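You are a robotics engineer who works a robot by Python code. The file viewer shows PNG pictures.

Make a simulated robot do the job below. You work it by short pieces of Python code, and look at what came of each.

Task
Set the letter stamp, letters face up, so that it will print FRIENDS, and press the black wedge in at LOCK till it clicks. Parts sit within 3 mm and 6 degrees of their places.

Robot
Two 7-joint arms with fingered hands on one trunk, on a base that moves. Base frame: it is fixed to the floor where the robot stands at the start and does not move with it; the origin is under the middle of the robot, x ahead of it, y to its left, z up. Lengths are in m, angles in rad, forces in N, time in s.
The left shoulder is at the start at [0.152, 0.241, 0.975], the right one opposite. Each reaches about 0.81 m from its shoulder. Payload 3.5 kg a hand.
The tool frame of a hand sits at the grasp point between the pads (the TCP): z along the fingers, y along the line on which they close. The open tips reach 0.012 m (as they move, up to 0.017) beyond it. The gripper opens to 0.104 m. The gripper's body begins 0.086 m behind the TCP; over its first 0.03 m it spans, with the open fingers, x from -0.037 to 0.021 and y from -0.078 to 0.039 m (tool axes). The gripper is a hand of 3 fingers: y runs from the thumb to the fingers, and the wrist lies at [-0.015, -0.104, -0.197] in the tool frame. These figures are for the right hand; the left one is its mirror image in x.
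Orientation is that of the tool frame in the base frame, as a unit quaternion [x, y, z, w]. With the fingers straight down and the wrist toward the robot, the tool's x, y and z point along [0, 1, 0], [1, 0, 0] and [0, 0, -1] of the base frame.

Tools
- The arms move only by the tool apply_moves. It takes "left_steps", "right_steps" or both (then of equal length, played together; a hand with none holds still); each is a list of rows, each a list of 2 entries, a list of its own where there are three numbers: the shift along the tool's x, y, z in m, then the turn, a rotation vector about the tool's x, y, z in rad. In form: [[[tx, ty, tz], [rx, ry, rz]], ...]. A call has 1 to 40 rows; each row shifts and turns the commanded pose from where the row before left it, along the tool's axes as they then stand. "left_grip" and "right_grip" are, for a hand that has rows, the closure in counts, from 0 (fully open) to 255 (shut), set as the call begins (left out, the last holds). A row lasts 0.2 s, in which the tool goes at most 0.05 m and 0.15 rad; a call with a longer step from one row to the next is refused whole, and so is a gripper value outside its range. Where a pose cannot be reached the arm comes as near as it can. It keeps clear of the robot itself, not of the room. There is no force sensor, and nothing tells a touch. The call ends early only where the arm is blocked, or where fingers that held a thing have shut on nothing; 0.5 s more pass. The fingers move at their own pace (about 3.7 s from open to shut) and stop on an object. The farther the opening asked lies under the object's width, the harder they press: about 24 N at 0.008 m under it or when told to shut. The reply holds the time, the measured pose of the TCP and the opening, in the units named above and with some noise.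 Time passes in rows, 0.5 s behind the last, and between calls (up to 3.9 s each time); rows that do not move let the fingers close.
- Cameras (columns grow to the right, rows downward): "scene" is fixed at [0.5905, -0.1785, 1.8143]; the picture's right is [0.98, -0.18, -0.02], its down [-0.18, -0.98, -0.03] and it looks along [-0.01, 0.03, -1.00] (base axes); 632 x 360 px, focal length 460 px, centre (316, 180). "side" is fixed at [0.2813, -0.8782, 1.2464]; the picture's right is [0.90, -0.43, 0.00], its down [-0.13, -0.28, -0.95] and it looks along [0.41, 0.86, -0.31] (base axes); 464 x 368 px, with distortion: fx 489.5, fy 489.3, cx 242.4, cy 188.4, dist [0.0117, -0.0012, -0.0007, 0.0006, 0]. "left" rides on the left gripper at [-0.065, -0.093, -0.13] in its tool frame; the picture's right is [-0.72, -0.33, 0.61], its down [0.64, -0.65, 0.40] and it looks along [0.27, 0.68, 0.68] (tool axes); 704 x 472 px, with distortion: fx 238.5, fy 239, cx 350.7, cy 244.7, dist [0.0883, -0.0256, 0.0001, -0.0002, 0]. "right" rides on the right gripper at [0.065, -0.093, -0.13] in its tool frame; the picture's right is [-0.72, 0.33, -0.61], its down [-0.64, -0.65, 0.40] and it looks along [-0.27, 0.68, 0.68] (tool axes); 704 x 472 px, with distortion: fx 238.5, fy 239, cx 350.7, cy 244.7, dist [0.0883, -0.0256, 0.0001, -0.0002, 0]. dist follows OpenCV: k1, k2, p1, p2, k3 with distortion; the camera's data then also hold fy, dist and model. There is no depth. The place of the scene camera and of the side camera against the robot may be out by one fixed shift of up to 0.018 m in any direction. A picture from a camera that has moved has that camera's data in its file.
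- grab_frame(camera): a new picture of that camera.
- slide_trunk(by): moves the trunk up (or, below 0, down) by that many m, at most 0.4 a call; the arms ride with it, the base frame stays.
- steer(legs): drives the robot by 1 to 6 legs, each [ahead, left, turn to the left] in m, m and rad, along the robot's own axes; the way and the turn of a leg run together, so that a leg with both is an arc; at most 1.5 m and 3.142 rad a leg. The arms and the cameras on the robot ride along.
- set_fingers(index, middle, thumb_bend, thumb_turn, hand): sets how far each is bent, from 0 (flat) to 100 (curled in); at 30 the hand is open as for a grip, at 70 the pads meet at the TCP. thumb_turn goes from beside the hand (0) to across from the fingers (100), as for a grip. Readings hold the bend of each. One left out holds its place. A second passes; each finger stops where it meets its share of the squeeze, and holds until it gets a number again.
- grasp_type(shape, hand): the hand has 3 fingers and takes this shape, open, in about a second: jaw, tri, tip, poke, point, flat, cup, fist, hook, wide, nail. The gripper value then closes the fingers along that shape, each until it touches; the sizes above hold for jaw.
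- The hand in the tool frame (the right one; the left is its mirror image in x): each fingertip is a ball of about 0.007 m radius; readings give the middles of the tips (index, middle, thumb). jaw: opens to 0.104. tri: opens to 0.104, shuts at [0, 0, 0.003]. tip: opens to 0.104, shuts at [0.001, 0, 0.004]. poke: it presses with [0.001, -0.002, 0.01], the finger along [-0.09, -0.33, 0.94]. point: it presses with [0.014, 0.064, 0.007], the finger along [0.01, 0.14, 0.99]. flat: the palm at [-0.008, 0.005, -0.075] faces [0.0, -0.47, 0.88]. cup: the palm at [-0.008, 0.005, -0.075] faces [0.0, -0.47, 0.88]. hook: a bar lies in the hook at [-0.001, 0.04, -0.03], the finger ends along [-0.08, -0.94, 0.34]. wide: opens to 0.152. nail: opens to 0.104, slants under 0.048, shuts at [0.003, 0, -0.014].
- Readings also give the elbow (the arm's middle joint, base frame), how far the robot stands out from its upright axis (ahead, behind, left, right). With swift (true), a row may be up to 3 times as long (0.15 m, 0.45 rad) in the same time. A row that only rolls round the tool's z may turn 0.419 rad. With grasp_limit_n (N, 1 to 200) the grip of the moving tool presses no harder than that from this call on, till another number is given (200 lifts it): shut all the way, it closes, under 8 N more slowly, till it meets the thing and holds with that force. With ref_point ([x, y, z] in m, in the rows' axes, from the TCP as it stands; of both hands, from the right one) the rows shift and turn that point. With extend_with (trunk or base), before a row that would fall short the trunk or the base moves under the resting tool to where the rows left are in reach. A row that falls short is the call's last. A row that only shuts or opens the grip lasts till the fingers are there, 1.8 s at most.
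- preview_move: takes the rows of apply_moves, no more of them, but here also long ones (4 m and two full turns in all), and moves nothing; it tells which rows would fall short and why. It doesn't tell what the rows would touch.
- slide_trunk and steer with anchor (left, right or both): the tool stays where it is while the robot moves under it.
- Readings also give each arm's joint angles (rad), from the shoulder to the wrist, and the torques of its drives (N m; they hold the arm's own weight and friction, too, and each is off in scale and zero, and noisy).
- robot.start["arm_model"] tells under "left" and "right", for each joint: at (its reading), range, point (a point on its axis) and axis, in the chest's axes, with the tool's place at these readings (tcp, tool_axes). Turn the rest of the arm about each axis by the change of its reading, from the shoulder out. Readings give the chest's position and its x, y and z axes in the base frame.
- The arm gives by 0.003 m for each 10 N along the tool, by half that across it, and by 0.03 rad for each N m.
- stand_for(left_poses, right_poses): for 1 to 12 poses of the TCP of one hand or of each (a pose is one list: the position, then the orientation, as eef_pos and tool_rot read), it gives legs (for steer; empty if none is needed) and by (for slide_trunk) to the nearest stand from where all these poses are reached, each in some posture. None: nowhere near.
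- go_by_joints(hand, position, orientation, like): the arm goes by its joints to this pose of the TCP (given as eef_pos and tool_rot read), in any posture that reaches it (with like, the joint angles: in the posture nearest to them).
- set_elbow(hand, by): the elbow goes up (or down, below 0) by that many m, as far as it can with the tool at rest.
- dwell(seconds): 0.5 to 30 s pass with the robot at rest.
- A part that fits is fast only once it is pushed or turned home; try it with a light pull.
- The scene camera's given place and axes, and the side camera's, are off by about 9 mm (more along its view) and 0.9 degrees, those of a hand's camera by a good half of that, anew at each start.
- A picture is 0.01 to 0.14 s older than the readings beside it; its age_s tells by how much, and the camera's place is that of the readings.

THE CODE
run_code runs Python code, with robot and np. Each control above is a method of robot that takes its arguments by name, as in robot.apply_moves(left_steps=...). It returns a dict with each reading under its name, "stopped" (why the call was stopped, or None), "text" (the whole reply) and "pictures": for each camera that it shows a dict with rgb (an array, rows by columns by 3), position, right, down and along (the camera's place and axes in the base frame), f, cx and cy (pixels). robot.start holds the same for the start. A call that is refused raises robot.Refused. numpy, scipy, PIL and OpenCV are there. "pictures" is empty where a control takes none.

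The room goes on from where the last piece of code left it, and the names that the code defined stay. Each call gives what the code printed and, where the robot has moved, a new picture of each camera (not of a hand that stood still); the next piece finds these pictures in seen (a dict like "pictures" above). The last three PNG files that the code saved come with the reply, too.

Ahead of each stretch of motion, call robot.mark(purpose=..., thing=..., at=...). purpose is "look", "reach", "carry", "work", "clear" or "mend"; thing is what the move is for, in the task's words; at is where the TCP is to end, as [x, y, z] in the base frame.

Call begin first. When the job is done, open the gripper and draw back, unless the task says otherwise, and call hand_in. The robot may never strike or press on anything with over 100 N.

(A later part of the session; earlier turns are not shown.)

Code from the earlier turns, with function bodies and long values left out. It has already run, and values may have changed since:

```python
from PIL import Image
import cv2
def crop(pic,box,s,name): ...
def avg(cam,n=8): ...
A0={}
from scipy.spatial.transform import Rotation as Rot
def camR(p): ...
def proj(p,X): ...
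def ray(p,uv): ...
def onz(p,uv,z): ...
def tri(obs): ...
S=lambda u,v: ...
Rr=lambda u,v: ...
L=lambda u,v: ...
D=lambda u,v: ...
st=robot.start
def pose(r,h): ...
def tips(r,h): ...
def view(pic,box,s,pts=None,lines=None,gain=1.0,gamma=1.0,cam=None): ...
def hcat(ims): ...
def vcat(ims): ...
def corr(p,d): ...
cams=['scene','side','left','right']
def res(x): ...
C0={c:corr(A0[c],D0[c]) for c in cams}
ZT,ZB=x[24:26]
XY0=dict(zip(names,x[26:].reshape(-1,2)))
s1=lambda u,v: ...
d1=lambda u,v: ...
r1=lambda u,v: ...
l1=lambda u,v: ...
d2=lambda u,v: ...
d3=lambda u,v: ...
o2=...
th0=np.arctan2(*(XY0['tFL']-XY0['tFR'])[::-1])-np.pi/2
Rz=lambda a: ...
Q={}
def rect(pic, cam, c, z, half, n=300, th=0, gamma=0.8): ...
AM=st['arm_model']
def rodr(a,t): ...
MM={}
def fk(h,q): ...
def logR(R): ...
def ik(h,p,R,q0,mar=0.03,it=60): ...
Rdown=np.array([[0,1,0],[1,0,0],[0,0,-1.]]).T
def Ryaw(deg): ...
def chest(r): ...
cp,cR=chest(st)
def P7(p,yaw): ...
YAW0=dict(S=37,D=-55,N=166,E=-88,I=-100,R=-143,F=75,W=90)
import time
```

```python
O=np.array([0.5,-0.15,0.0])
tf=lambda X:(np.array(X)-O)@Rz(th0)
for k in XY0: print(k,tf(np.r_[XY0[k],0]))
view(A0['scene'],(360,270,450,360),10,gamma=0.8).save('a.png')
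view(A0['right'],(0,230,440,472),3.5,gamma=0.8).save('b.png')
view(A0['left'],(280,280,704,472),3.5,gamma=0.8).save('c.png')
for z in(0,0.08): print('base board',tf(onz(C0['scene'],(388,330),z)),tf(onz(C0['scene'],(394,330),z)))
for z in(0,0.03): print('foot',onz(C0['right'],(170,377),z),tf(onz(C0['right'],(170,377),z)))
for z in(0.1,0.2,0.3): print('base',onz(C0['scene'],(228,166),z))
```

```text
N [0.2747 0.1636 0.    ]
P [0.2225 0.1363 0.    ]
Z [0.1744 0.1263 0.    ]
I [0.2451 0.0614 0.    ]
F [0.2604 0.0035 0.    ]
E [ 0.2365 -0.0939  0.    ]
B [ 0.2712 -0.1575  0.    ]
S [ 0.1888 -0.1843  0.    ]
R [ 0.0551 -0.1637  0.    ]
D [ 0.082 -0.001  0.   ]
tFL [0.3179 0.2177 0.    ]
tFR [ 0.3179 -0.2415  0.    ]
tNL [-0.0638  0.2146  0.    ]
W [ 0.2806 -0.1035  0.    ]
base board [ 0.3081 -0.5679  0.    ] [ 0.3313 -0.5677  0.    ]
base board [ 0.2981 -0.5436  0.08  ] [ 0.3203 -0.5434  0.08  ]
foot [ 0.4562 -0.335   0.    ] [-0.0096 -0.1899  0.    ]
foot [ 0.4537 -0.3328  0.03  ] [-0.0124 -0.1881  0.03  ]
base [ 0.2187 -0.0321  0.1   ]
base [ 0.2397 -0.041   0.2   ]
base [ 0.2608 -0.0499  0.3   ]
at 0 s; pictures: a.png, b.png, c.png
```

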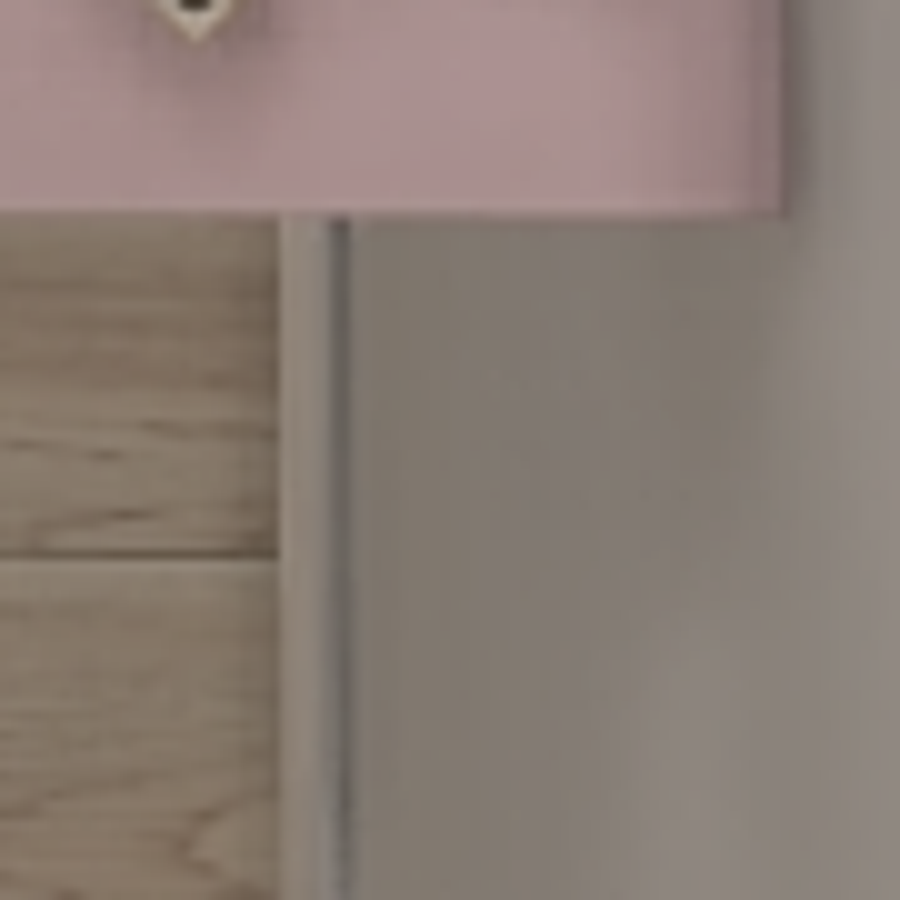

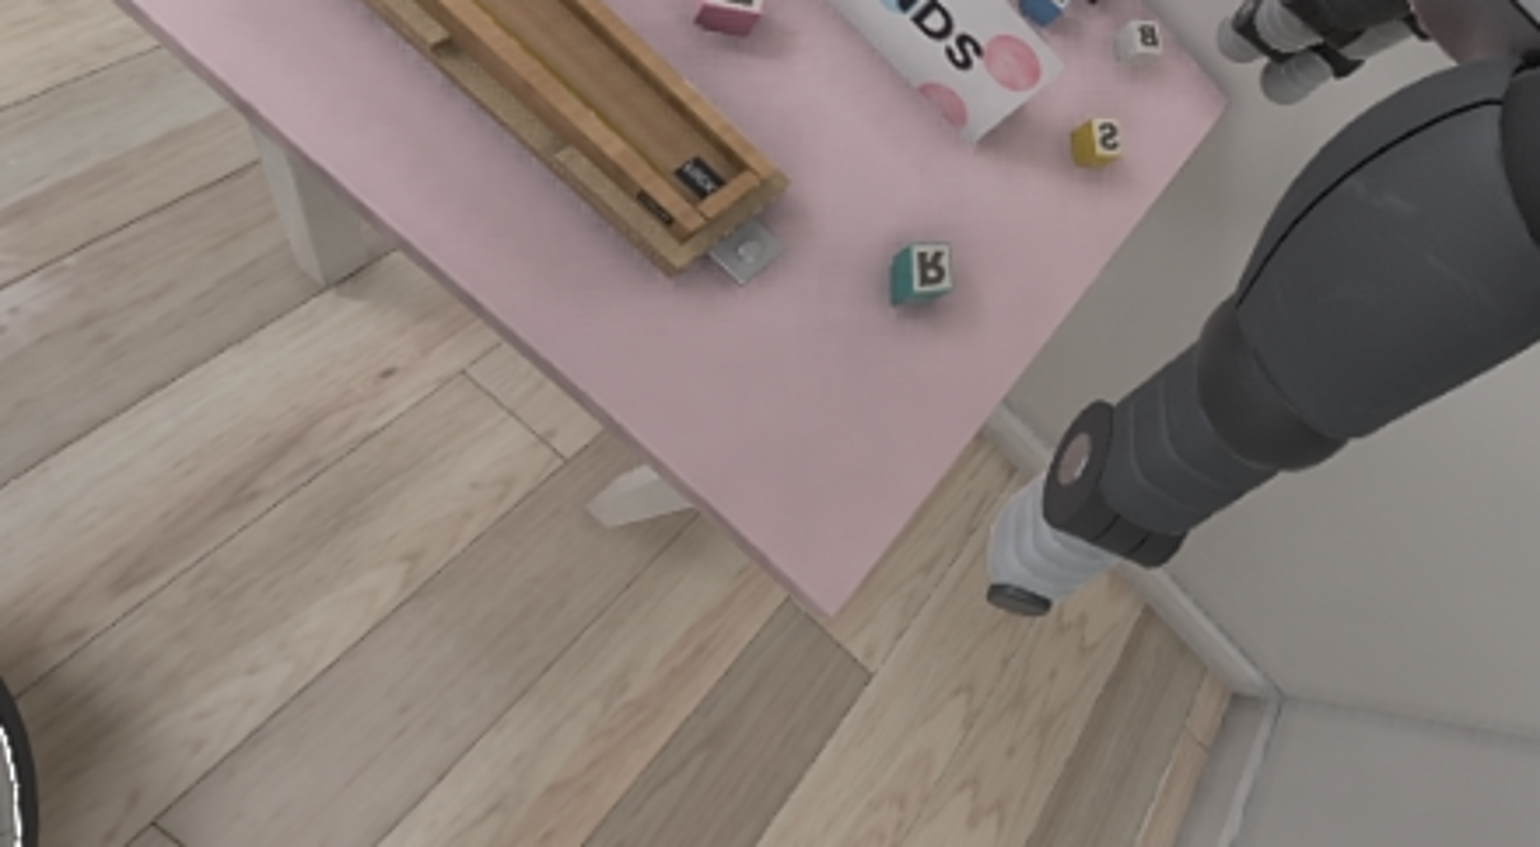

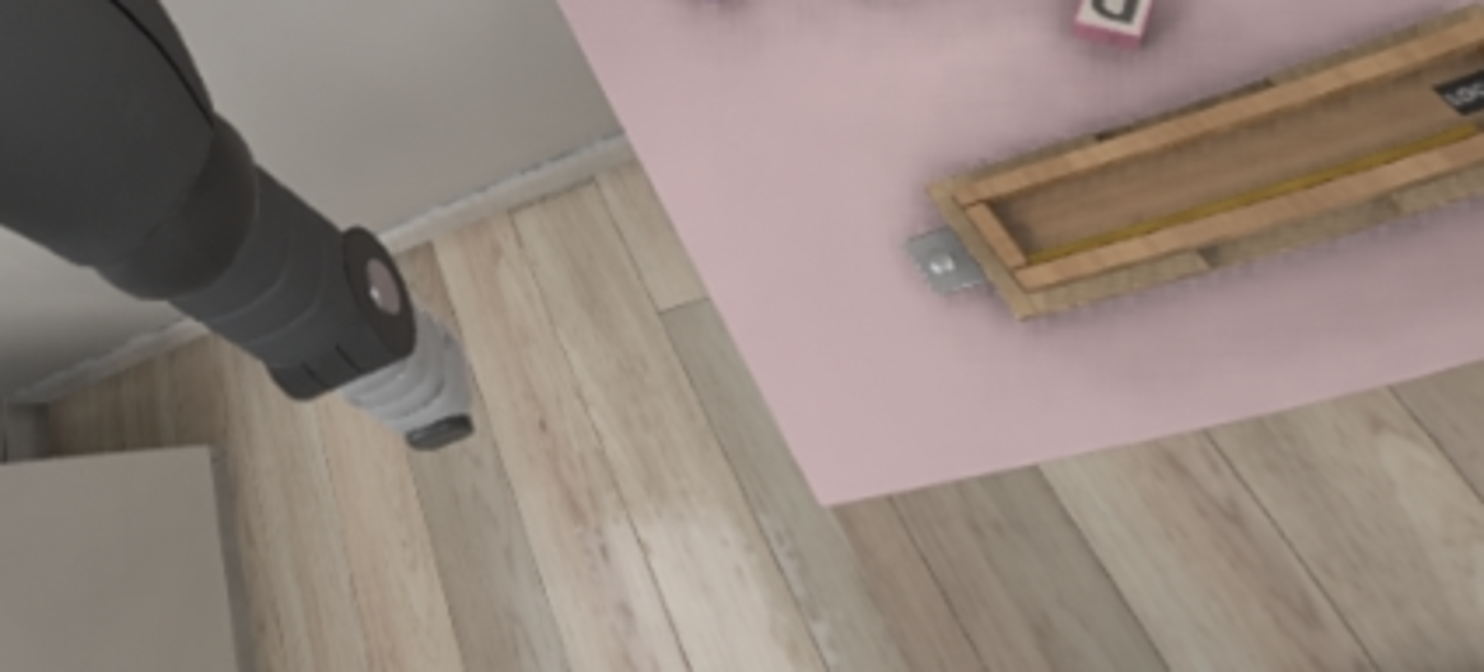

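```python
WALL=0.323
def chest_at(b):  # b: robot axis in table frame (x,y), heading (base) 
    p=O+Rz(th0)@np.array([b[0],b[1],0]); R=Rz(b[2]); return p+R@cp,R@cR
def arm_spheres(h,q,C):
    x,R,P_,A_=fk(h,q); s=1 if h=='right' else -1
    out=[]
    el=P_[3]; wr=P_[5]
    for t in np.linspace(0,1,5): out.append(np.r_[el+(wr-el)*t,0.052 if t<1 else 0.048])
    out.append(np.r_[P_[6],0.042])
    out.append(np.r_[x+R@[-0.015*s,-0.07,-0.15],0.04])
    out.append(np.r_[x+R@[0.065*s,-0.10,-0.14],0.03])
    out=np.array(out); out[:,:3]=C[0]+out[:,:3]@C[1].T; return out
def wallclear(h,q,C):
    s=arm_spheres(h,q,C); return (WALL-tf(s[:,:3])[:,0]-s[:,3]).min()
def margin(h,q): return np.minimum(q-MM[h]['rg'][:,0],MM[h]['rg'][:,1]-q).min()
rng=np.random.default_rng(0)
def sols(h,p,R,C,n=12):
    out=[]
    for i in range(n):
        q0=rng.uniform(MM[h]['rg'][:,0],MM[h]['rg'][:,1])
        q,e=ik(h,C[1].T@(np.array(p)-C[0]),C[1].T@R,q0,it=50)
        if e<1e-3: out.append(q)
    return out
for h in MM:
    x,R,P_,A_=fk(h,MM[h]['at']); print((P_[4:]-x)@R, A_[6]@R, np.linalg.norm(P_[3]-P_[1]),np.linalg.norm(P_[5]-P_[3]))
slot=lambda i:O+Rz(th0)@np.array([0.012,0.0885-0.0102-0.0205*i,0.845])
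t=time.time()
C=chest_at((-0.37,0.02,th0))
for i,k in enumerate('SDNEIRFW'):
    for h in('left','right'):
        for fl in(0,180):
            y=(YAW0[k]+fl+180)%360-180
            a=sols(h,np.r_[XY0[k],0.818],Ryaw(y),C,8); b=sols(h,slot(i),Ryaw(-10.4+fl),C,8)
            f=lambda L:'-' if not L else '%d m%.2f w%.3f'%(len(L),max(margin(h,q) for q in L),max(wallclear(h,q,C) for q in L))
            print(k,h,y,fl,f(a),'|',f(b))
print(time.time()-t)
```

```text
[[ 0.1138 -0.1685 -0.049 ]
 [ 0.0151 -0.1044 -0.1973]
 [ 0.0152 -0.0713 -0.1534]] [-0.     -0.6018 -0.7987] 0.30293256675372493 0.27992715123760326
[[-0.1452 -0.1451 -0.0658]
 [-0.0151 -0.1044 -0.1972]
 [-0.015  -0.0714 -0.1533]] [0.     0.6019 0.7986] 0.3030216493915905 0.2798950874881515
S left 37 0 - | -
S left -143 180 - | 2 m0.28 w0.159
S right 37 0 3 m0.23 w0.129 | 3 m0.32 w0.274
S right -143 180 2 m0.04 w-0.011 | 1 m0.08 w0.159
D left -55 0 4 m0.24 w0.239 | -
D left 125 180 1 m0.03 w0.094 | 5 m0.33 w0.159
D right -55 0 1 m0.10 w0.204 | 4 m0.25 w0.214
D right 125 180 2 m0.07 w0.108 | 3 m0.42 w0.159
N left 166 0 - | 1 m0.04 w0.194
N left -14 180 6 m0.51 w0.077 | 1 m0.15 w0.159
N right 166 0 - | 3 m0.18 w0.314
N right -14 180 5 m0.09 w0.079 | 1 m0.03 w0.159
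E left -88 0 1 m0.03 w0.045 | 3 m0.13 w0.222
E left 92 180 - | 2 m0.15 w0.159
E right -88 0 - | -
E right 92 180 4 m0.31 w0.001 | 2 m0.32 w0.159
I left -100 0 1 m0.07 w0.016 | 3 m0.07 w0.317
I left 80 180 2 m0.16 w-0.018 | 3 m0.26 w0.159
I right -100 0 - | 1 m0.05 w0.256
I right 80 180 3 m0.61 w0.014 | 1 m0.03 w0.158
R left -143 0 2 m0.21 w0.138 | 1 m0.04 w0.316
R left 37 180 - | 2 m0.03 w0.159
R right -143 0 1 m0.03 w0.122 | -
R right 37 180 - | -
F left 75 0 - | 3 m0.23 w0.214
F left -105 180 6 m0.63 w-0.009 | 1 m0.03 w0.159
F right 75 0 3 m0.51 w0.008 | -
F right -105 180 - | 1 m0.03 w0.158
W left 90 0 - | 2 m0.04 w0.323
W left -90 180 3 m0.21 w-0.002 | 2 m0.03 w0.159
W right 90 0 4 m0.31 w-0.039 | -
W right -90 180 1 m0.05 w-0.033 | 1 m0.14 w0.159
4.393676280975342
at 0 s; pictures: none, as the robot has not moved
```

```python
def rodrv(a,t):
    K=np.array([[0,-a[2],a[1]],[a[2],0,-a[0]],[-a[1],a[0],0]]); t=np.asarray(t)[...,None,None]
    return np.eye(3)+np.sin(t)*K+(1-np.cos(t))*(K@K)
def ang(a,u,v):
    u=u-(u@a)[...,None]*a; v=v-(v@a)[...,None]*a
    return np.arctan2(np.cross(u,v)@a,(u*v).sum(-1))
def three(a1,a2,a3,R,sg):
    v=R@a3; c=v@a1; Aa=a1@(a3-a2*(a2@a3)); Bb=a1@np.cross(a2,a3); Cc=(a1@a2)*(a2@a3)
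    t2=np.arctan2(Bb,Aa)+sg*np.arccos(np.clip((c-Cc)/np.hypot(Aa,Bb),-1,1))
    R2=rodrv(a2,t2); t1=ang(a1,R2@a3,v); R3=np.swapaxes(rodrv(a1,t1)@R2,-1,-2)@R
    t3=ang(a3,np.broadcast_to(a2,v.shape),R3@a2); return np.stack([t1,t2,t3],-1)
PSI=np.linspace(-np.pi,np.pi,120,endpoint=False)
def aik(h,p,R,C):
    m=MM[h]; p=C[1].T@(np.array(p)-C[0]); R=C[1].T@R; ax=m['ax']; sh=m['pt'][1]; w0=m['pt'][5]; e0=m['pt'][3]
    Rt=R@m['R'].T; w=p+Rt@(w0-m['tcp']); d=np.linalg.norm(w-sh)
    u=w0-e0; s=e0-sh; a=ax[3]; Aa=s@(u-a*(a@u)); Bb=s@np.cross(a,u); c=(d*d-u@u-s@s)/2-(s@a)*(a@u)
    if abs(c)>np.hypot(Aa,Bb): return np.zeros((0,7)),np.zeros((0,3))
    t4=[((np.arctan2(Bb,Aa)+g*np.arccos(c/np.hypot(Aa,Bb))+m['at'][3]+np.pi)%(2*np.pi)-np.pi) for g in(1,-1)]
    t4=max(t4)-m['at'][3]; R4=rodr(a,t4); w1=(e0+R4@u-sh)/d; n=(w-sh)/d
    k=np.cross(w1,n); R0=rodr(k/np.linalg.norm(k),np.arctan2(np.linalg.norm(k),w1@n))
    Rs=rodrv(n,PSI)@R0; Rw=np.swapaxes(Rs@R4,-1,-2)@Rt; out=[];el=[]
    for g1 in(1,-1):
        t123=three(ax[0],ax[1],ax[2],Rs,g1)
        for g2 in(1,-1):
            out.append(np.c_[t123,np.full(len(PSI),t4),three(ax[4],ax[5],ax[6],Rw,g2)]+m['at']); el.append(sh+Rs@s)
    q=np.concatenate(out); el=np.concatenate(el); mid=m['rg'].mean(1); q=(q-mid+np.pi)%(2*np.pi)-np.pi+mid
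    ok=((q>m['rg'][:,0])&(q<m['rg'][:,1])).all(1)
    return q[ok],C[0]+el[ok]@C[1].T
def marg(h,q): return np.minimum(q-MM[h]['rg'][:,0],MM[h]['rg'][:,1]-q).min(-1)
q,el=aik('right',slot(0),Ryaw(-10),C); x,R,_,_=fk('right',q[0]); print(len(q),C[0]+C[1]@x,slot(0),np.abs(C[1]@R-Ryaw(-10)).max())
def best(h,p,R,C,sg=None):
    q,el=aik(h,p,R,C); ok=(el[:,2]>0.88)&(tf(el)[:,0]<WALL-0.08) if len(q) else []
    if sg is not None and len(q): ok&=np.sign(q[:,5])==sg
    if not np.any(ok): return None,0
    q=q[ok]; mg=marg(h,q); return q[mg.argmax()],mg.max()
for y in range(-220,240,20):
    print(y,*['%s %.2f'%(None if q is None else q.round(2),m) for q,m in(best('right',slot(3),Ryaw(y-10.4),C,sg) for sg in(-1,1))])
```

```text
38 [ 0.5261 -0.0751  0.8451] [ 0.526  -0.0752  0.845 ] 7.523417745125549e-06
-220 [ 2.14  0.41 -1.55  1.95  2.29 -1.21 -0.99] 0.56 [ 2.36  0.39 -1.79  1.95 -0.63  1.06  1.97] 0.56
-200 [ 2.05  0.29 -1.46  1.82  2.31 -1.48 -1.25] 0.53 [ 2.25  0.29 -1.69  1.82 -0.66  1.33  1.73] 0.68
-180 [ 2.18  0.18 -1.6   1.71  2.44 -1.58 -1.62] 0.42 [ 2.37  0.15 -1.81  1.71 -0.53  1.46  1.36] 0.55
-160 [ 2.31  0.05 -1.74  1.64  2.52 -1.67 -1.98] 0.34 [ 2.45  0.02 -1.89  1.64 -0.49  1.58  1.03] 0.42
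-140 [ 2.46 -0.07 -1.86  1.62  2.55 -1.71 -2.34] 0.29 [ 2.49 -0.08 -1.89  1.62 -0.56  1.69  0.76] 0.31
-120 [ 2.55 -0.15 -1.89  1.65  2.5  -1.74 -2.65] 0.25 [ 2.55 -0.15 -1.89  1.65 -0.64  1.74  0.49] 0.25
-100 [ 2.52 -0.17 -1.8   1.73  2.32 -1.82 -2.83] 0.18 [ 2.56 -0.17 -1.83  1.73 -0.8   1.79  0.29] 0.22
-80 [ 2.41 -0.15 -1.66  1.84  2.09 -1.94 -2.96] 0.04 [ 2.61 -0.18 -1.8   1.84 -0.94  1.76  0.06] 0.22
-60 [ 2.83 -0.2  -1.86  1.98  2.16 -1.55  2.89] 0.11 [ 2.62 -0.15 -1.74  1.98 -1.11  1.75 -0.14] 0.25
-40 [ 2.73 -0.11 -1.75  2.13  1.91 -1.59  2.76] 0.24 [ 2.64 -0.1  -1.71  2.13 -1.27  1.68 -0.36] 0.31
-20 [ 2.73 -0.02 -1.73  2.28  1.72 -1.5   2.55] 0.24 [ 2.73 -0.02 -1.73  2.28 -1.42  1.5  -0.6 ] 0.24
0 [ 2.82  0.07 -1.79  2.4   1.57 -1.27  2.3 ] 0.11 [ 2.82  0.07 -1.79  2.4  -1.57  1.27 -0.84] 0.11
20 [ 2.93  0.17 -1.92  2.49  1.41 -0.96  2.05] 0.03 [ 2.93  0.17 -1.92  2.49 -1.73  0.96 -1.09] 0.03
40 None 0.00 None 0.00
60 [ 2.89  0.39 -2.1   2.47  1.36 -0.49  1.22] 0.04 [ 2.89  0.39 -2.1   2.47 -1.78  0.49 -1.92] 0.04
80 [ 2.8   0.46 -2.12  2.38  1.85 -0.38  0.35] 0.14 [ 2.8   0.46 -2.12  2.38 -1.29  0.38 -2.79] 0.14
100 [ 2.67  0.48 -2.05  2.24  2.34 -0.52 -0.46] 0.27 [ 2.67  0.48 -2.05  2.24 -0.8   0.52  2.68] 0.27
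120 [ 2.46  0.48 -1.87  2.1   2.42 -0.81 -0.84] 0.42 [ 2.55  0.45 -1.97  2.1  -0.6   0.76  2.2 ] 0.42
140 [ 2.14  0.41 -1.55  1.95  2.29 -1.21 -0.99] 0.56 [ 2.36  0.39 -1.79  1.95 -0.63  1.06  1.97] 0.56
160 [ 2.05  0.29 -1.46  1.82  2.31 -1.48 -1.25] 0.53 [ 2.25  0.29 -1.69  1.82 -0.66  1.33  1.73] 0.68
180 [ 2.18  0.18 -1.6   1.71  2.44 -1.58 -1.62] 0.42 [ 2.37  0.15 -1.81  1.71 -0.53  1.46  1.36] 0.55
200 [ 2.31  0.05 -1.74  1.64  2.52 -1.67 -1.98] 0.34 [ 2.45  0.02 -1.89  1.64 -0.49  1.58  1.03] 0.42
220 [ 2.46 -0.07 -1.86  1.62  2.55 -1.71 -2.34] 0.29 [ 2.49 -0.08 -1.89  1.62 -0.56  1.69  0.76] 0.31
at 0 s; pictures: none, as the robot has not moved
```

```python
for nm,uv in dict(headfront=(92,130),headtop=(45,118),chest=(143,141),knee=(157,155),base=(227,166)).items():
    d=ray(C0['scene'],uv); c=C0['scene']['position']; print(nm,c+d*(-c[1]/d[1]))
TH=np.degrees(th0)
def RT(yaw,tilt=0):  # yaw in the table frame; tilt about the closing line
    return Ryaw(yaw+TH)@Rot.from_rotvec([0,np.radians(tilt),0]).as_matrix()
print(RT(90,10)@[0,0,-1], RT(-90,-10)@[0,0,-1])
YT={k:(v-TH+180)%360-180 for k,v in YAW0.items()}; print(YT)
def PP(p,R): return list(map(float,p))+list(map(float,Rot.from_matrix(R).as_quat()))
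plan=[('S','right',47,0,0),('D','right',-45,0,0),('N','left',-4,-180,0),('E','left',-78,0,0),('I','left',-90,0,4),('R','left',-133,0,0),('F','right',85,0,-6),('W','left',-80,0,8)]
def poses(plan):
    out=[]
    for i,(k,h,y0,y1,t) in enumerate(plan):
        out+=[(k,h,np.r_[XY0[k],0.82],RT(y0,t)),(k+'p',h,slot(i),RT(y1,t))]
    return out
ps=poses(plan)
r=robot.stand_for(left_poses=[PP(p,R) for k,h,p,R in ps if h=='left'],right_poses=[PP(p,R) for k,h,p,R in ps if h=='right']); print(r['text'])
res_=[]
for bx in(-0.46,-0.44,-0.42,-0.40,-0.38):
  for by in(-0.06,-0.03,0,0.03,0.06):
    for hd in(-25,-18,-10,-2):
        C=chest_at((bx,by,np.radians(hd))); m=[best(h,p,R,C,-1)[1] for k,h,p,R in ps]; res_.append((min(m),bx,by,hd,np.round(m,2)))
res_.sort(key=lambda a:(-a[0],-np.sort(a[4])[:4].sum()))
print([k for k,_,_,_ in ps])
for a in res_[:8]: print(a)
```

```text
headfront [0.1692 0.     0.9788]
headtop [0.1707 0.     1.1201]
chest [0.1777 0.     0.7695]
knee [0.1084 0.     0.5048]
base [ 0.1402  0.     -0.2515]
[ 0.1708 -0.0315  0.9848] [ 0.1708 -0.0315  0.9848]
{'S': np.float64(47.43522845540994), 'D': np.float64(-44.56477154459006), 'N': np.float64(176.43522845540997), 'E': np.float64(-77.56477154459006), 'I': np.float64(-89.56477154459006), 'R': np.float64(-132.56477154459006), 'F': np.float64(85.43522845540997), 'W': np.float64(100.43522845540997)}
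legs: [[0.15, -0.075, 0.0], [0.0, 0.0, -0.262]]
by: 0.0
['S', 'Sp', 'D', 'Dp', 'N', 'Np', 'E', 'Ep', 'I', 'Ip', 'R', 'Rp', 'F', 'Fp', 'W', 'Wp']
(np.float64(0.18062761716860815), -0.44, 0.06, -18, array([0.95, 0.4 , 0.37, 0.41, 0.81, 0.37, 0.42, 0.27, 0.85, 0.39, 0.21, 0.41, 0.33, 0.2 , 0.18, 0.28]))
(np.float64(0.17456254828089923), -0.44, 0.03, -18, array([0.96, 0.31, 0.29, 0.37, 0.81, 0.37, 0.53, 0.17, 0.83, 0.28, 0.34, 0.31, 0.18, 0.27, 0.39, 0.36]))
(np.float64(0.15120484848148902), -0.44, -0.03, -10, array([0.77, 0.28, 0.28, 0.34, 0.86, 0.33, 0.4 , 0.15, 0.76, 0.25, 0.28, 0.27, 0.47, 0.29, 0.15, 0.39]))
(np.float64(0.1484281787150512), -0.42, 0, -10, array([0.68, 0.35, 0.35, 0.41, 0.84, 0.35, 0.38, 0.18, 0.78, 0.29, 0.2 , 0.31, 0.64, 0.15, 0.2 , 0.28]))
(np.float64(0.13827210288615666), -0.42, 0.06, -18, array([0.87, 0.39, 0.36, 0.36, 0.78, 0.4 , 0.48, 0.23, 0.88, 0.35, 0.25, 0.37, 0.47, 0.14, 0.35, 0.26]))
(np.float64(0.13047004495453463), -0.42, 0.03, -18, array([0.85, 0.29, 0.29, 0.36, 0.76, 0.39, 0.59, 0.13, 0.86, 0.24, 0.36, 0.26, 0.39, 0.21, 0.48, 0.34]))
(np.float64(0.11169336812278052), -0.4, -0.06, -2, array([0.44, 0.29, 0.33, 0.34, 0.88, 0.34, 0.33, 0.11, 0.68, 0.2 , 0.19, 0.22, 0.81, 0.15, 0.16, 0.31]))
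(np.float64(0.10103214128643456), -0.4, 0, -10, array([0.58, 0.32, 0.34, 0.37, 0.81, 0.38, 0.44, 0.14, 0.84, 0.24, 0.23, 0.27, 0.7 , 0.1 , 0.32, 0.26]))
at 0 s; pictures: scene, side
```

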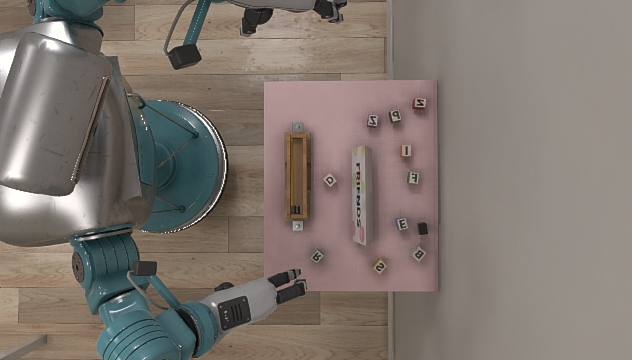

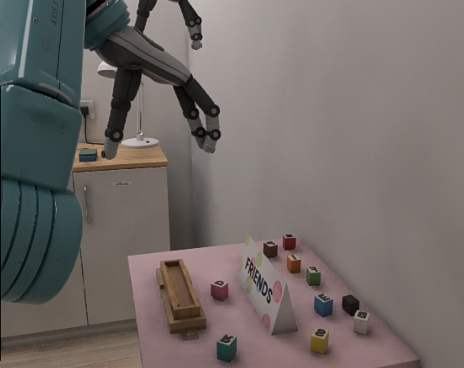

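```python
B=lambda x,y,z:O+Rz(th0)@np.array([x,y,z])
TB={k:tf(np.r_[v,0])[:2] for k,v in XY0.items()}
plan=[('S','right',47,0,0),('D','right',-45,0,0),('N','left',-4,-180,0),('E','left',-78,0,0),('I','left',-90,0,4),('R','right',47,180,0),('F','right',85,0,-7),('W','left',-80,0,9)]
print(RT(85,-7)@[0,0,-1]@Rz(th0), RT(-80,9)@[0,0,-1]@Rz(th0))
def poses2(plan):
    out=[]
    for i,(k,h,y0,y1,t) in enumerate(plan):
        a=np.r_[XY0[k],0.82]; b=slot(i); zc=0.93 if k in 'NEIFW' else 0.88
        out+=[(k,h,a,RT(y0,t)),(k+'u',h,np.r_[a[:2],zc],RT(y0,t)),(k+'m',h,np.r_[(a[:2]+b[:2])/2,zc],RT((y0+y1)/2,t)),(k+'o',h,np.r_[b[:2],0.885],RT(y1,t)),(k+'p',h,b,RT(y1,t))]
    return out
ps=poses2(plan); res_=[]
for bx in(-0.45,-0.435,-0.42,-0.405):
  for by in(0,0.025,0.05,0.075):
    for hd in(-22,-18,-14,-10):
        C=chest_at((bx,by,np.radians(hd))); m=[best(h,p,R,C,-1)[1] for k,h,p,R in ps]; res_.append((min(m),bx,by,hd,np.round(m,2).reshape(8,5).T))
res_.sort(key=lambda a:(-a[0]))
for a in res_[:5]: print(a[:4]); print(a[4])
for i in range(4):
    p=robot.grab_frame(camera='right')['pictures']['right']; print(p['position'],p['along'],p['age_s'])
```

```text
[-0.1214  0.0106  0.9925] [-0.1541 -0.0272  0.9877]
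(np.float64(0.16990455563597662), -0.42, 0.05, -18)
[[0.86 0.34 0.78 0.52 0.88 0.26 0.46 0.41]
 [0.86 0.35 0.61 0.44 0.7  0.32 0.34 0.28]
 [0.43 0.38 0.71 0.65 0.54 0.6  0.71 0.55]
 [0.38 0.43 0.33 0.24 0.36 0.25 0.22 0.3 ]
 [0.36 0.39 0.4  0.19 0.31 0.31 0.17 0.28]]
(np.float64(0.13944112354589633), -0.405, 0.075, -22)
[[0.89 0.34 0.65 0.62 0.93 0.28 0.42 0.52]
 [0.85 0.35 0.57 0.55 0.73 0.34 0.3  0.44]
 [0.42 0.39 0.72 0.62 0.47 0.58 0.7  0.58]
 [0.38 0.39 0.37 0.23 0.35 0.25 0.19 0.28]
 [0.35 0.34 0.42 0.18 0.3  0.31 0.14 0.26]]
(np.float64(0.12695852999475266), -0.405, 0.05, -18)
[[0.79 0.34 0.71 0.56 0.89 0.2  0.53 0.46]
 [0.84 0.34 0.59 0.49 0.73 0.26 0.44 0.37]
 [0.37 0.39 0.73 0.63 0.49 0.61 0.65 0.55]
 [0.37 0.4  0.34 0.21 0.33 0.27 0.18 0.28]
 [0.34 0.35 0.42 0.17 0.28 0.34 0.13 0.25]]
(np.float64(0.12162439369938616), -0.405, 0.025, -14)
[[0.69 0.35 0.77 0.49 0.86 0.12 0.62 0.39]
 [0.74 0.31 0.63 0.42 0.71 0.19 0.54 0.28]
 [0.33 0.36 0.7  0.65 0.52 0.56 0.6  0.53]
 [0.36 0.41 0.33 0.2  0.31 0.29 0.17 0.28]
 [0.33 0.36 0.39 0.15 0.27 0.36 0.12 0.25]]
(np.float64(0.11495706908097025), -0.42, 0.025, -18)
[[0.85 0.27 0.76 0.61 0.85 0.25 0.39 0.51]
 [0.86 0.29 0.61 0.54 0.7  0.31 0.24 0.41]
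 [0.46 0.34 0.7  0.62 0.5  0.62 0.71 0.62]
 [0.3  0.36 0.33 0.16 0.27 0.25 0.28 0.35]
 [0.27 0.34 0.39 0.11 0.23 0.32 0.23 0.34]]
[ 0.3507 -0.2404  1.2384] [ 0.6826 -0.2685 -0.6796] 0.03
[ 0.3507 -0.2404  1.2384] [ 0.6826 -0.2685 -0.6796] 0.03
[ 0.3507 -0.2404  1.2384] [ 0.6826 -0.2685 -0.6796] 0.03
[ 0.3507 -0.2404  1.2384] [ 0.6826 -0.2685 -0.6796] 0.03
at 0 s; pictures: none, as the robot has not moved
```

```python
LOG=[]; VIEWS=[]
def snap(r,tag,cs=('scene','side','left','right')):
    for c in cs:
        q,_=avg(c,3); q['cam']=c; q['tag']=tag
        if c in('left','right'): q['pose']=pose(r,c); q['tips']=np.array(r[c+'_fingertips'])
        VIEWS.append(q); V[(tag,c)]=q
V={}
for c in cams:
    q=A0[c]; q['cam']=c; q['tag']='start'
    if c in('left','right'): q['pose']=pose(st,c); q['tips']=np.array(st[c+'_fingertips'])
    VIEWS.append(q); V[('start',c)]=q
a=robot.grab_frame(camera='right')['pictures']['right']['rgb'].astype(float); b=robot.grab_frame(camera='right')['pictures']['right']['rgb']; print('frame noise',np.std(a-b))
robot.mark(purpose='reach',thing='letter block S',at=[float(XY0['S'][0]),float(XY0['S'][1]),0.823])
cur=robot.steer(legs=[[0.099,-0.01,-0.314]]); LOG.append(cur); print(cur['text'])
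snap(cur,'stand')
```

```text
frame noise 4.071475536087612
clock: 1.7
left_eef_pos: [0.6463, -0.167, 1.2222]
left_tool_rot: [0.808, 0.589, 0.0, 0.0]
left_width: 0.1035
left_shape: jaw
left_bend: [30.0, 30.0, 30.0, 97.0]
left_fingertips: [[-0.0054, 0.0578, 0.0027], [0.0118, 0.0585, 0.0037], [0.0001, -0.0589, 0.0016]]
left_joint angles: [2.754, -0.136, -0.937, 0.532, 1.101, -2.007, 0.613]
left_joint torques: [11.11, 3.83, 0.65, 0.61, -0.23, 0.59, -0.05]
left_elbow: [0.4794, 0.0378, 1.1986]
right_eef_pos: [0.4255, -0.4533, 1.1085]
right_tool_rot: [0.808, 0.589, 0.0, 0.001]
right_width: 0.1037
right_shape: jaw
right_bend: [30.0, 30.0, 30.0, 97.0]
right_fingertips: [[0.0058, 0.0576, 0.0034], [-0.0108, 0.0593, 0.0037], [0.0005, -0.0594, 0.0024]]
right_joint angles: [2.702, 1.072, -1.183, 1.878, 1.78, -2.011, 0.862]
right_joint torques: [7.67, -5.51, 2.61, -2.1, -0.44, 0.33, 0.03]
right_elbow: [0.1992, -0.5767, 1.0958]
trunk travel left (down, up): [-0.076, 0.678]
robot x, y, heading: [0.0973, -0.0249, -0.319]
stands out: [0.643, 0.24, 0.3, 0.564]
chest position: [0.2239, -0.0666, 0.9818]
chest axes: [[0.8835, -0.2863, -0.3707], [0.3083, 0.9513, 0.0], [0.3527, -0.1143, 0.9287]]
at 2 s; pictures: scene, right, left, side
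```

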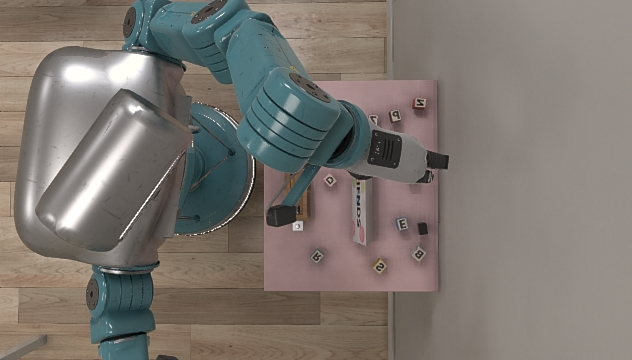

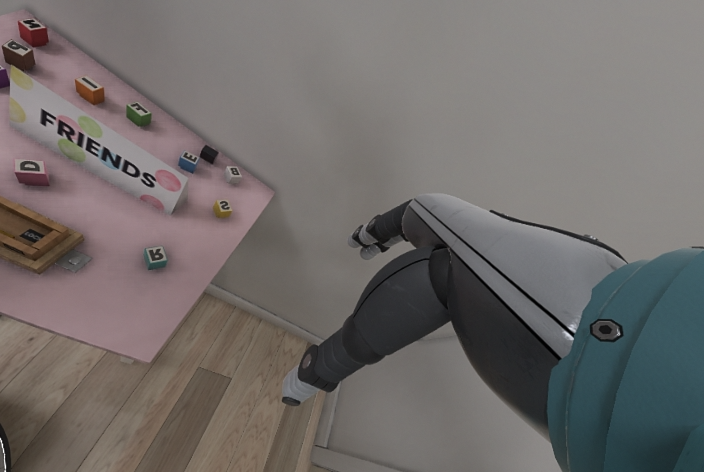

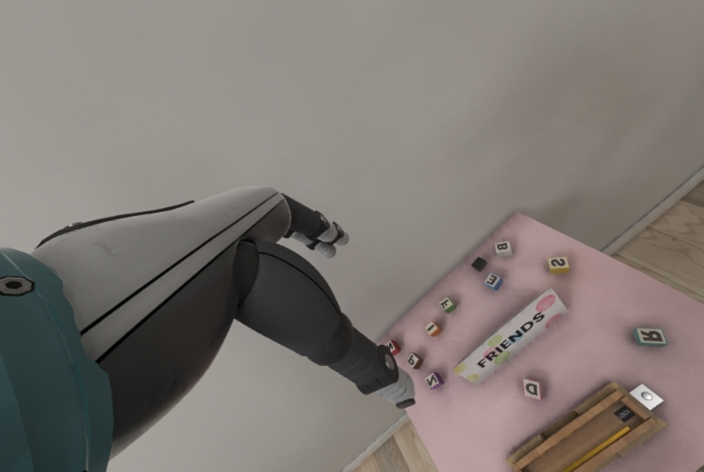

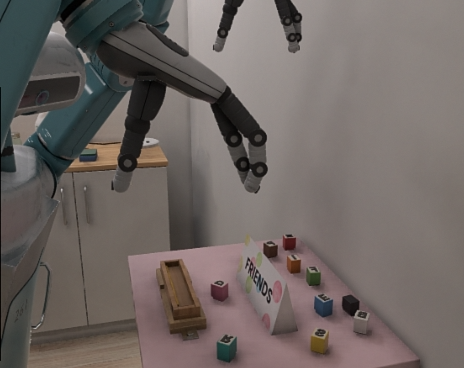

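```python
from scipy.interpolate import PchipInterpolator
def R6(w): return Ryaw(w[3]+TH)@Rot.from_euler('YX',np.radians(w[4:6])).as_matrix()
def to6(p,R):
    e=Rot.from_matrix((Rz(th0)@Rdown).T@R).as_euler('ZYX',degrees=True); return np.r_[tf(p),-e[0],e[1],e[2]]
def w6(w): return np.r_[w,np.zeros(6-len(w))].astype(float)
def fkpose(r,h,C=None):
    C=C or chest(r); x,R,_,_=fk(h,r[h+'_joint angles']); return C[0]+C[1]@x,C[1]@R
def meas(r,h):
    w=to6(*pose(r,h))
    if h in CMD: w[3]+=360*np.round((CMD[h][3]-w[3])/360)
    return w
CMD={}
for h in MM:
    CMD[h]=(to6(*pose(cur,h))+to6(*fkpose(cur,h)))/2; print(to6(*pose(cur,h)),to6(*fkpose(cur,h)))
def spline(h,wps,v,wv):
    W=np.array([CMD[h]]+[w6(w) for w in wps]); d=np.diff(W,axis=0)
    eff=lambda d:np.hypot(np.linalg.norm(d[:,:3],axis=1)/v,np.radians(np.linalg.norm(d[:,3:],axis=1))/wv)+1e-6
    f=PchipInterpolator(np.r_[0,np.cumsum(eff(d))],W); Wd=f(np.linspace(0,f.x[-1],600))
    s=np.r_[0,np.cumsum(eff(np.diff(Wd,axis=0)))]; return s,Wd
def prof(n):
    k=np.arange(n); w=np.minimum(1,np.minimum(k+1,n-k)/2.5); return np.cumsum(w)/w.sum(),w.sum()
def mk(v=0.035,wv=0.145,**hw):
    sp={h:spline(h,w,v,wv) for h,w in hw.items()}; Lm=max(s[-1] for s,_ in sp.values()); n=1
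    while prof(n)[1]<Lm and not(n==1 and Lm<0.6): n+=1
    out={};paths={}
    for h,(s,Wd) in sp.items():
        W=np.array([np.interp(np.r_[0,prof(n)[0]]*s[-1],s,Wd[:,j]) for j in range(6)]).T; rows=[]
        for a,b in zip(W[:-1],W[1:]):
            Ra=R6(a); rows.append([list(map(float,Ra.T@(B(*b[:3])-B(*a[:3])))),list(map(float,Rot.from_matrix(Ra.T@R6(b)).as_rotvec()))])
        out[h+'_steps']=rows; paths[h]=W
    return out,paths
def pv(**kw):
    rows,paths=mk(**kw); r=robot.preview_move(**rows); print(len(list(rows.values())[0]),'rows:',r['text']); return r
def report(r,hs):
    print('t',r['clock'],'stopped',r['stopped'],'chest',r['chest position'])
    for h in hs:
        m=meas(r,h); f=to6(*fkpose(r,h)); f[3]+=360*np.round((m[3]-f[3])/360); k=np.r_[1e3,1e3,1e3,1,1,1]
        print(' ',h,'cmd',CMD[h].round(4),'err',((m-CMD[h])*k).round(1),'fk',((f-CMD[h])*k).round(1),'w',r[h+'_width'])
        print('    q',r[h+'_joint angles'],'elbow',tf(r[h+'_elbow']).round(2),'wall %.3f'%wallclear(h,r[h+'_joint angles'],chest(r)),'tau',r[h+'_joint torques'])
        print('    tips',r[h+'_fingertips'],r[h+'_bend'])
CLOG=[]
def go(tag=None,extra={},**kw):
    global cur
    rows,paths=mk(**kw); cur=robot.apply_moves(**rows,**extra); LOG.append(cur)
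    for h,W in paths.items():
        CMD[h]=W[-1]
    CLOG.append((tag,{h:CMD[h].copy() for h in CMD},cur))
    report(cur,paths)
    if tag: snap(cur,tag)
    if cur['stopped']: print(cur['text']); raise RuntimeError('stopped')
pv(right=[[0.11,-0.235,0.95,32]],left=[[0.14,0.16,1.10,-14]])
pv(right=[[0.11,-0.235,0.95,32],[0.189,-0.184,0.87,47],[0.189,-0.184,0.82,47]],left=[[0.14,0.16,1.10,-14],[0.15,0.28,0.99,-10]])
```

```text
[ 0.147   0.0098  1.2222 -7.3836  0.      0.    ] [ 0.1467  0.0093  1.2219 -7.5072  0.0258  0.0188]
[-0.0183 -0.3118  1.1085 -7.3837 -0.0675 -0.0926] [-0.0193 -0.3125  1.1086 -7.5087 -0.0629  0.0699]
10 rows: every row is in reach
left fingertips at the last pose, as now bent (base frame): [[0.717, -0.047, 1.097], [0.725, -0.032, 1.096], [0.613, 0.006, 1.098]]
right fingertips at the last pose, as now bent (base frame): [[0.617, -0.374, 0.947], [0.624, -0.39, 0.946], [0.51, -0.423, 0.948]]
15 rows: every row is in reach
left fingertips at the last pose, as now bent (base frame): [[0.751, 0.072, 0.987], [0.758, 0.088, 0.986], [0.643, 0.119, 0.988]]
right fingertips at the last pose, as now bent (base frame): [[0.695, -0.326, 0.817], [0.706, -0.339, 0.816], [0.605, -0.4, 0.818]]
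at 2 s; pictures: scene, side
```

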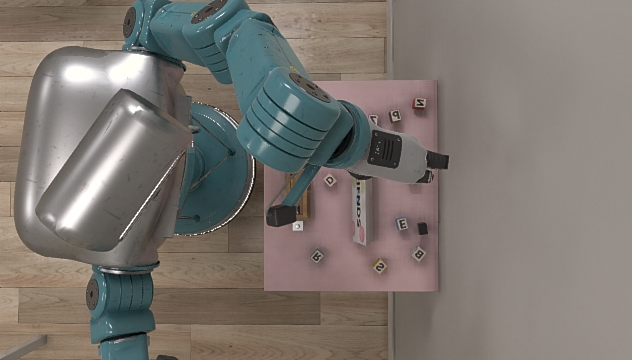

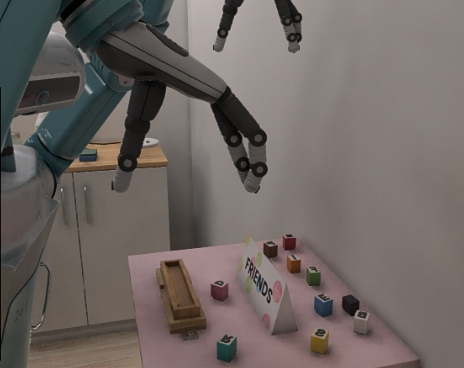

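```python
go('a1',dict(right_grip=140,left_grip=160),right=[[0.11,-0.235,0.95,32]],left=[[0.14,0.16,1.10,-14]])
```

```text
t 4.2 stopped None chest [0.2242, -0.0669, 0.9817]
  right cmd [ 0.11  -0.235  0.95  32.     0.     0.   ] err [ 0.6  1.3 -1.   0.2  0.   0.2] fk [ 0.1 -0.5 -0.5  0.1  0.1  0.3] w 0.0457
    q [2.187, 1.014, -1.272, 1.901, 1.705, -1.374, 0.26] elbow [-0.16 -0.47  1.02] wall 0.223 tau [12.2, -0.68, 4.96, -1.26, -0.1, 0.45, 0.1]
    tips [[0.0065, 0.0299, 0.0043], [-0.0111, 0.0298, 0.0035], [0.0006, -0.031, 0.0032]] [52.0, 52.0, 52.0, 100.0]
  left cmd [  0.14   0.16   1.1  -14.     0.     0.  ] err [ 0.9  0.4  0.3  0.2 -0.   0.2] fk [ 1.1  0.2  0.6  0.3 -0.   0.2] w 0.0403
    q [2.58, 0.695, -1.264, 1.663, 1.628, -1.817, 0.894] elbow [-0.02  0.41  1.13] wall 0.205 tau [10.1, -1.48, 2.98, -1.34, -0.33, 0.36, -0.09]
    tips [[-0.0058, 0.0254, 0.004], [0.0113, 0.0271, 0.0043], [0.0002, -0.0275, 0.0024]] [55.0, 55.0, 54.0, 100.0]
at 4 s; pictures: scene, right, left, side
```

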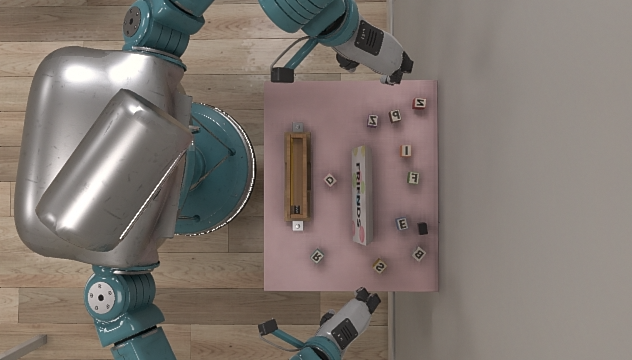

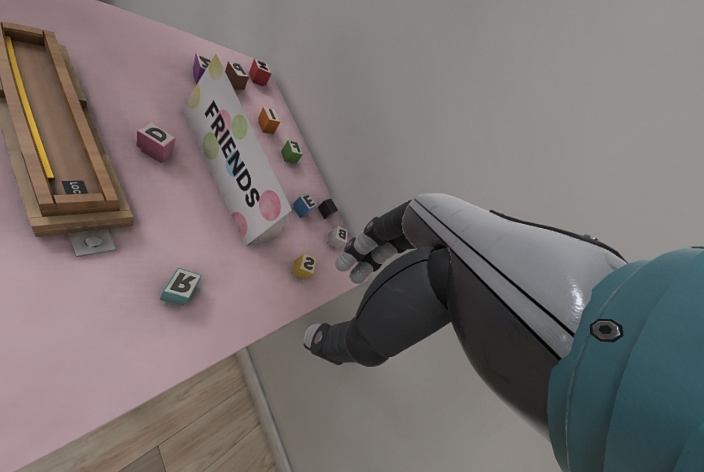

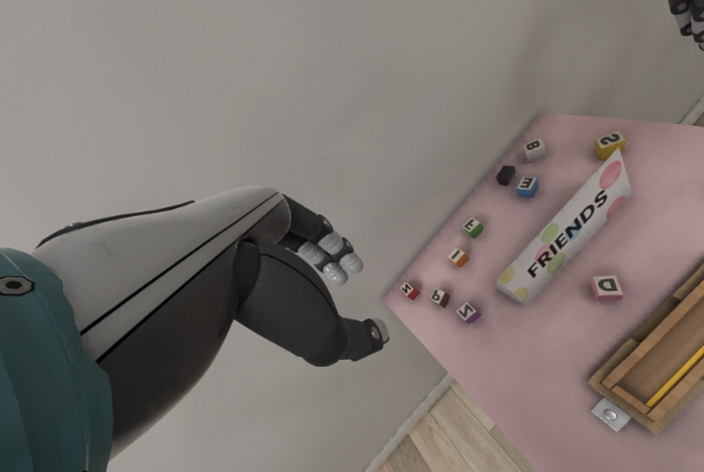

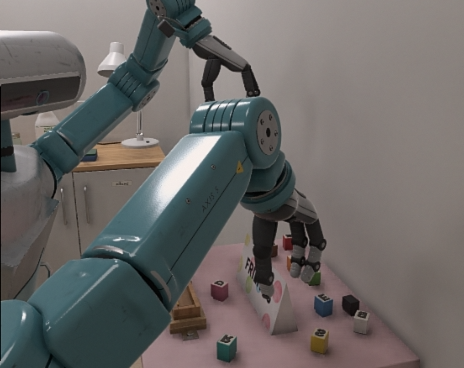

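```python
view(V[('a1','right')],(0,10,190,265),5.5,gamma=0.7).save('a.png')
view(V[('a1','right')],(150,130,400,375),5.5,gamma=0.7).save('b.png')
view(V[('a1','left')],(480,120,704,440),4.5,gamma=0.7).save('c.png')
```

```text
at 4 s; pictures: a.png, b.png, c.png
```

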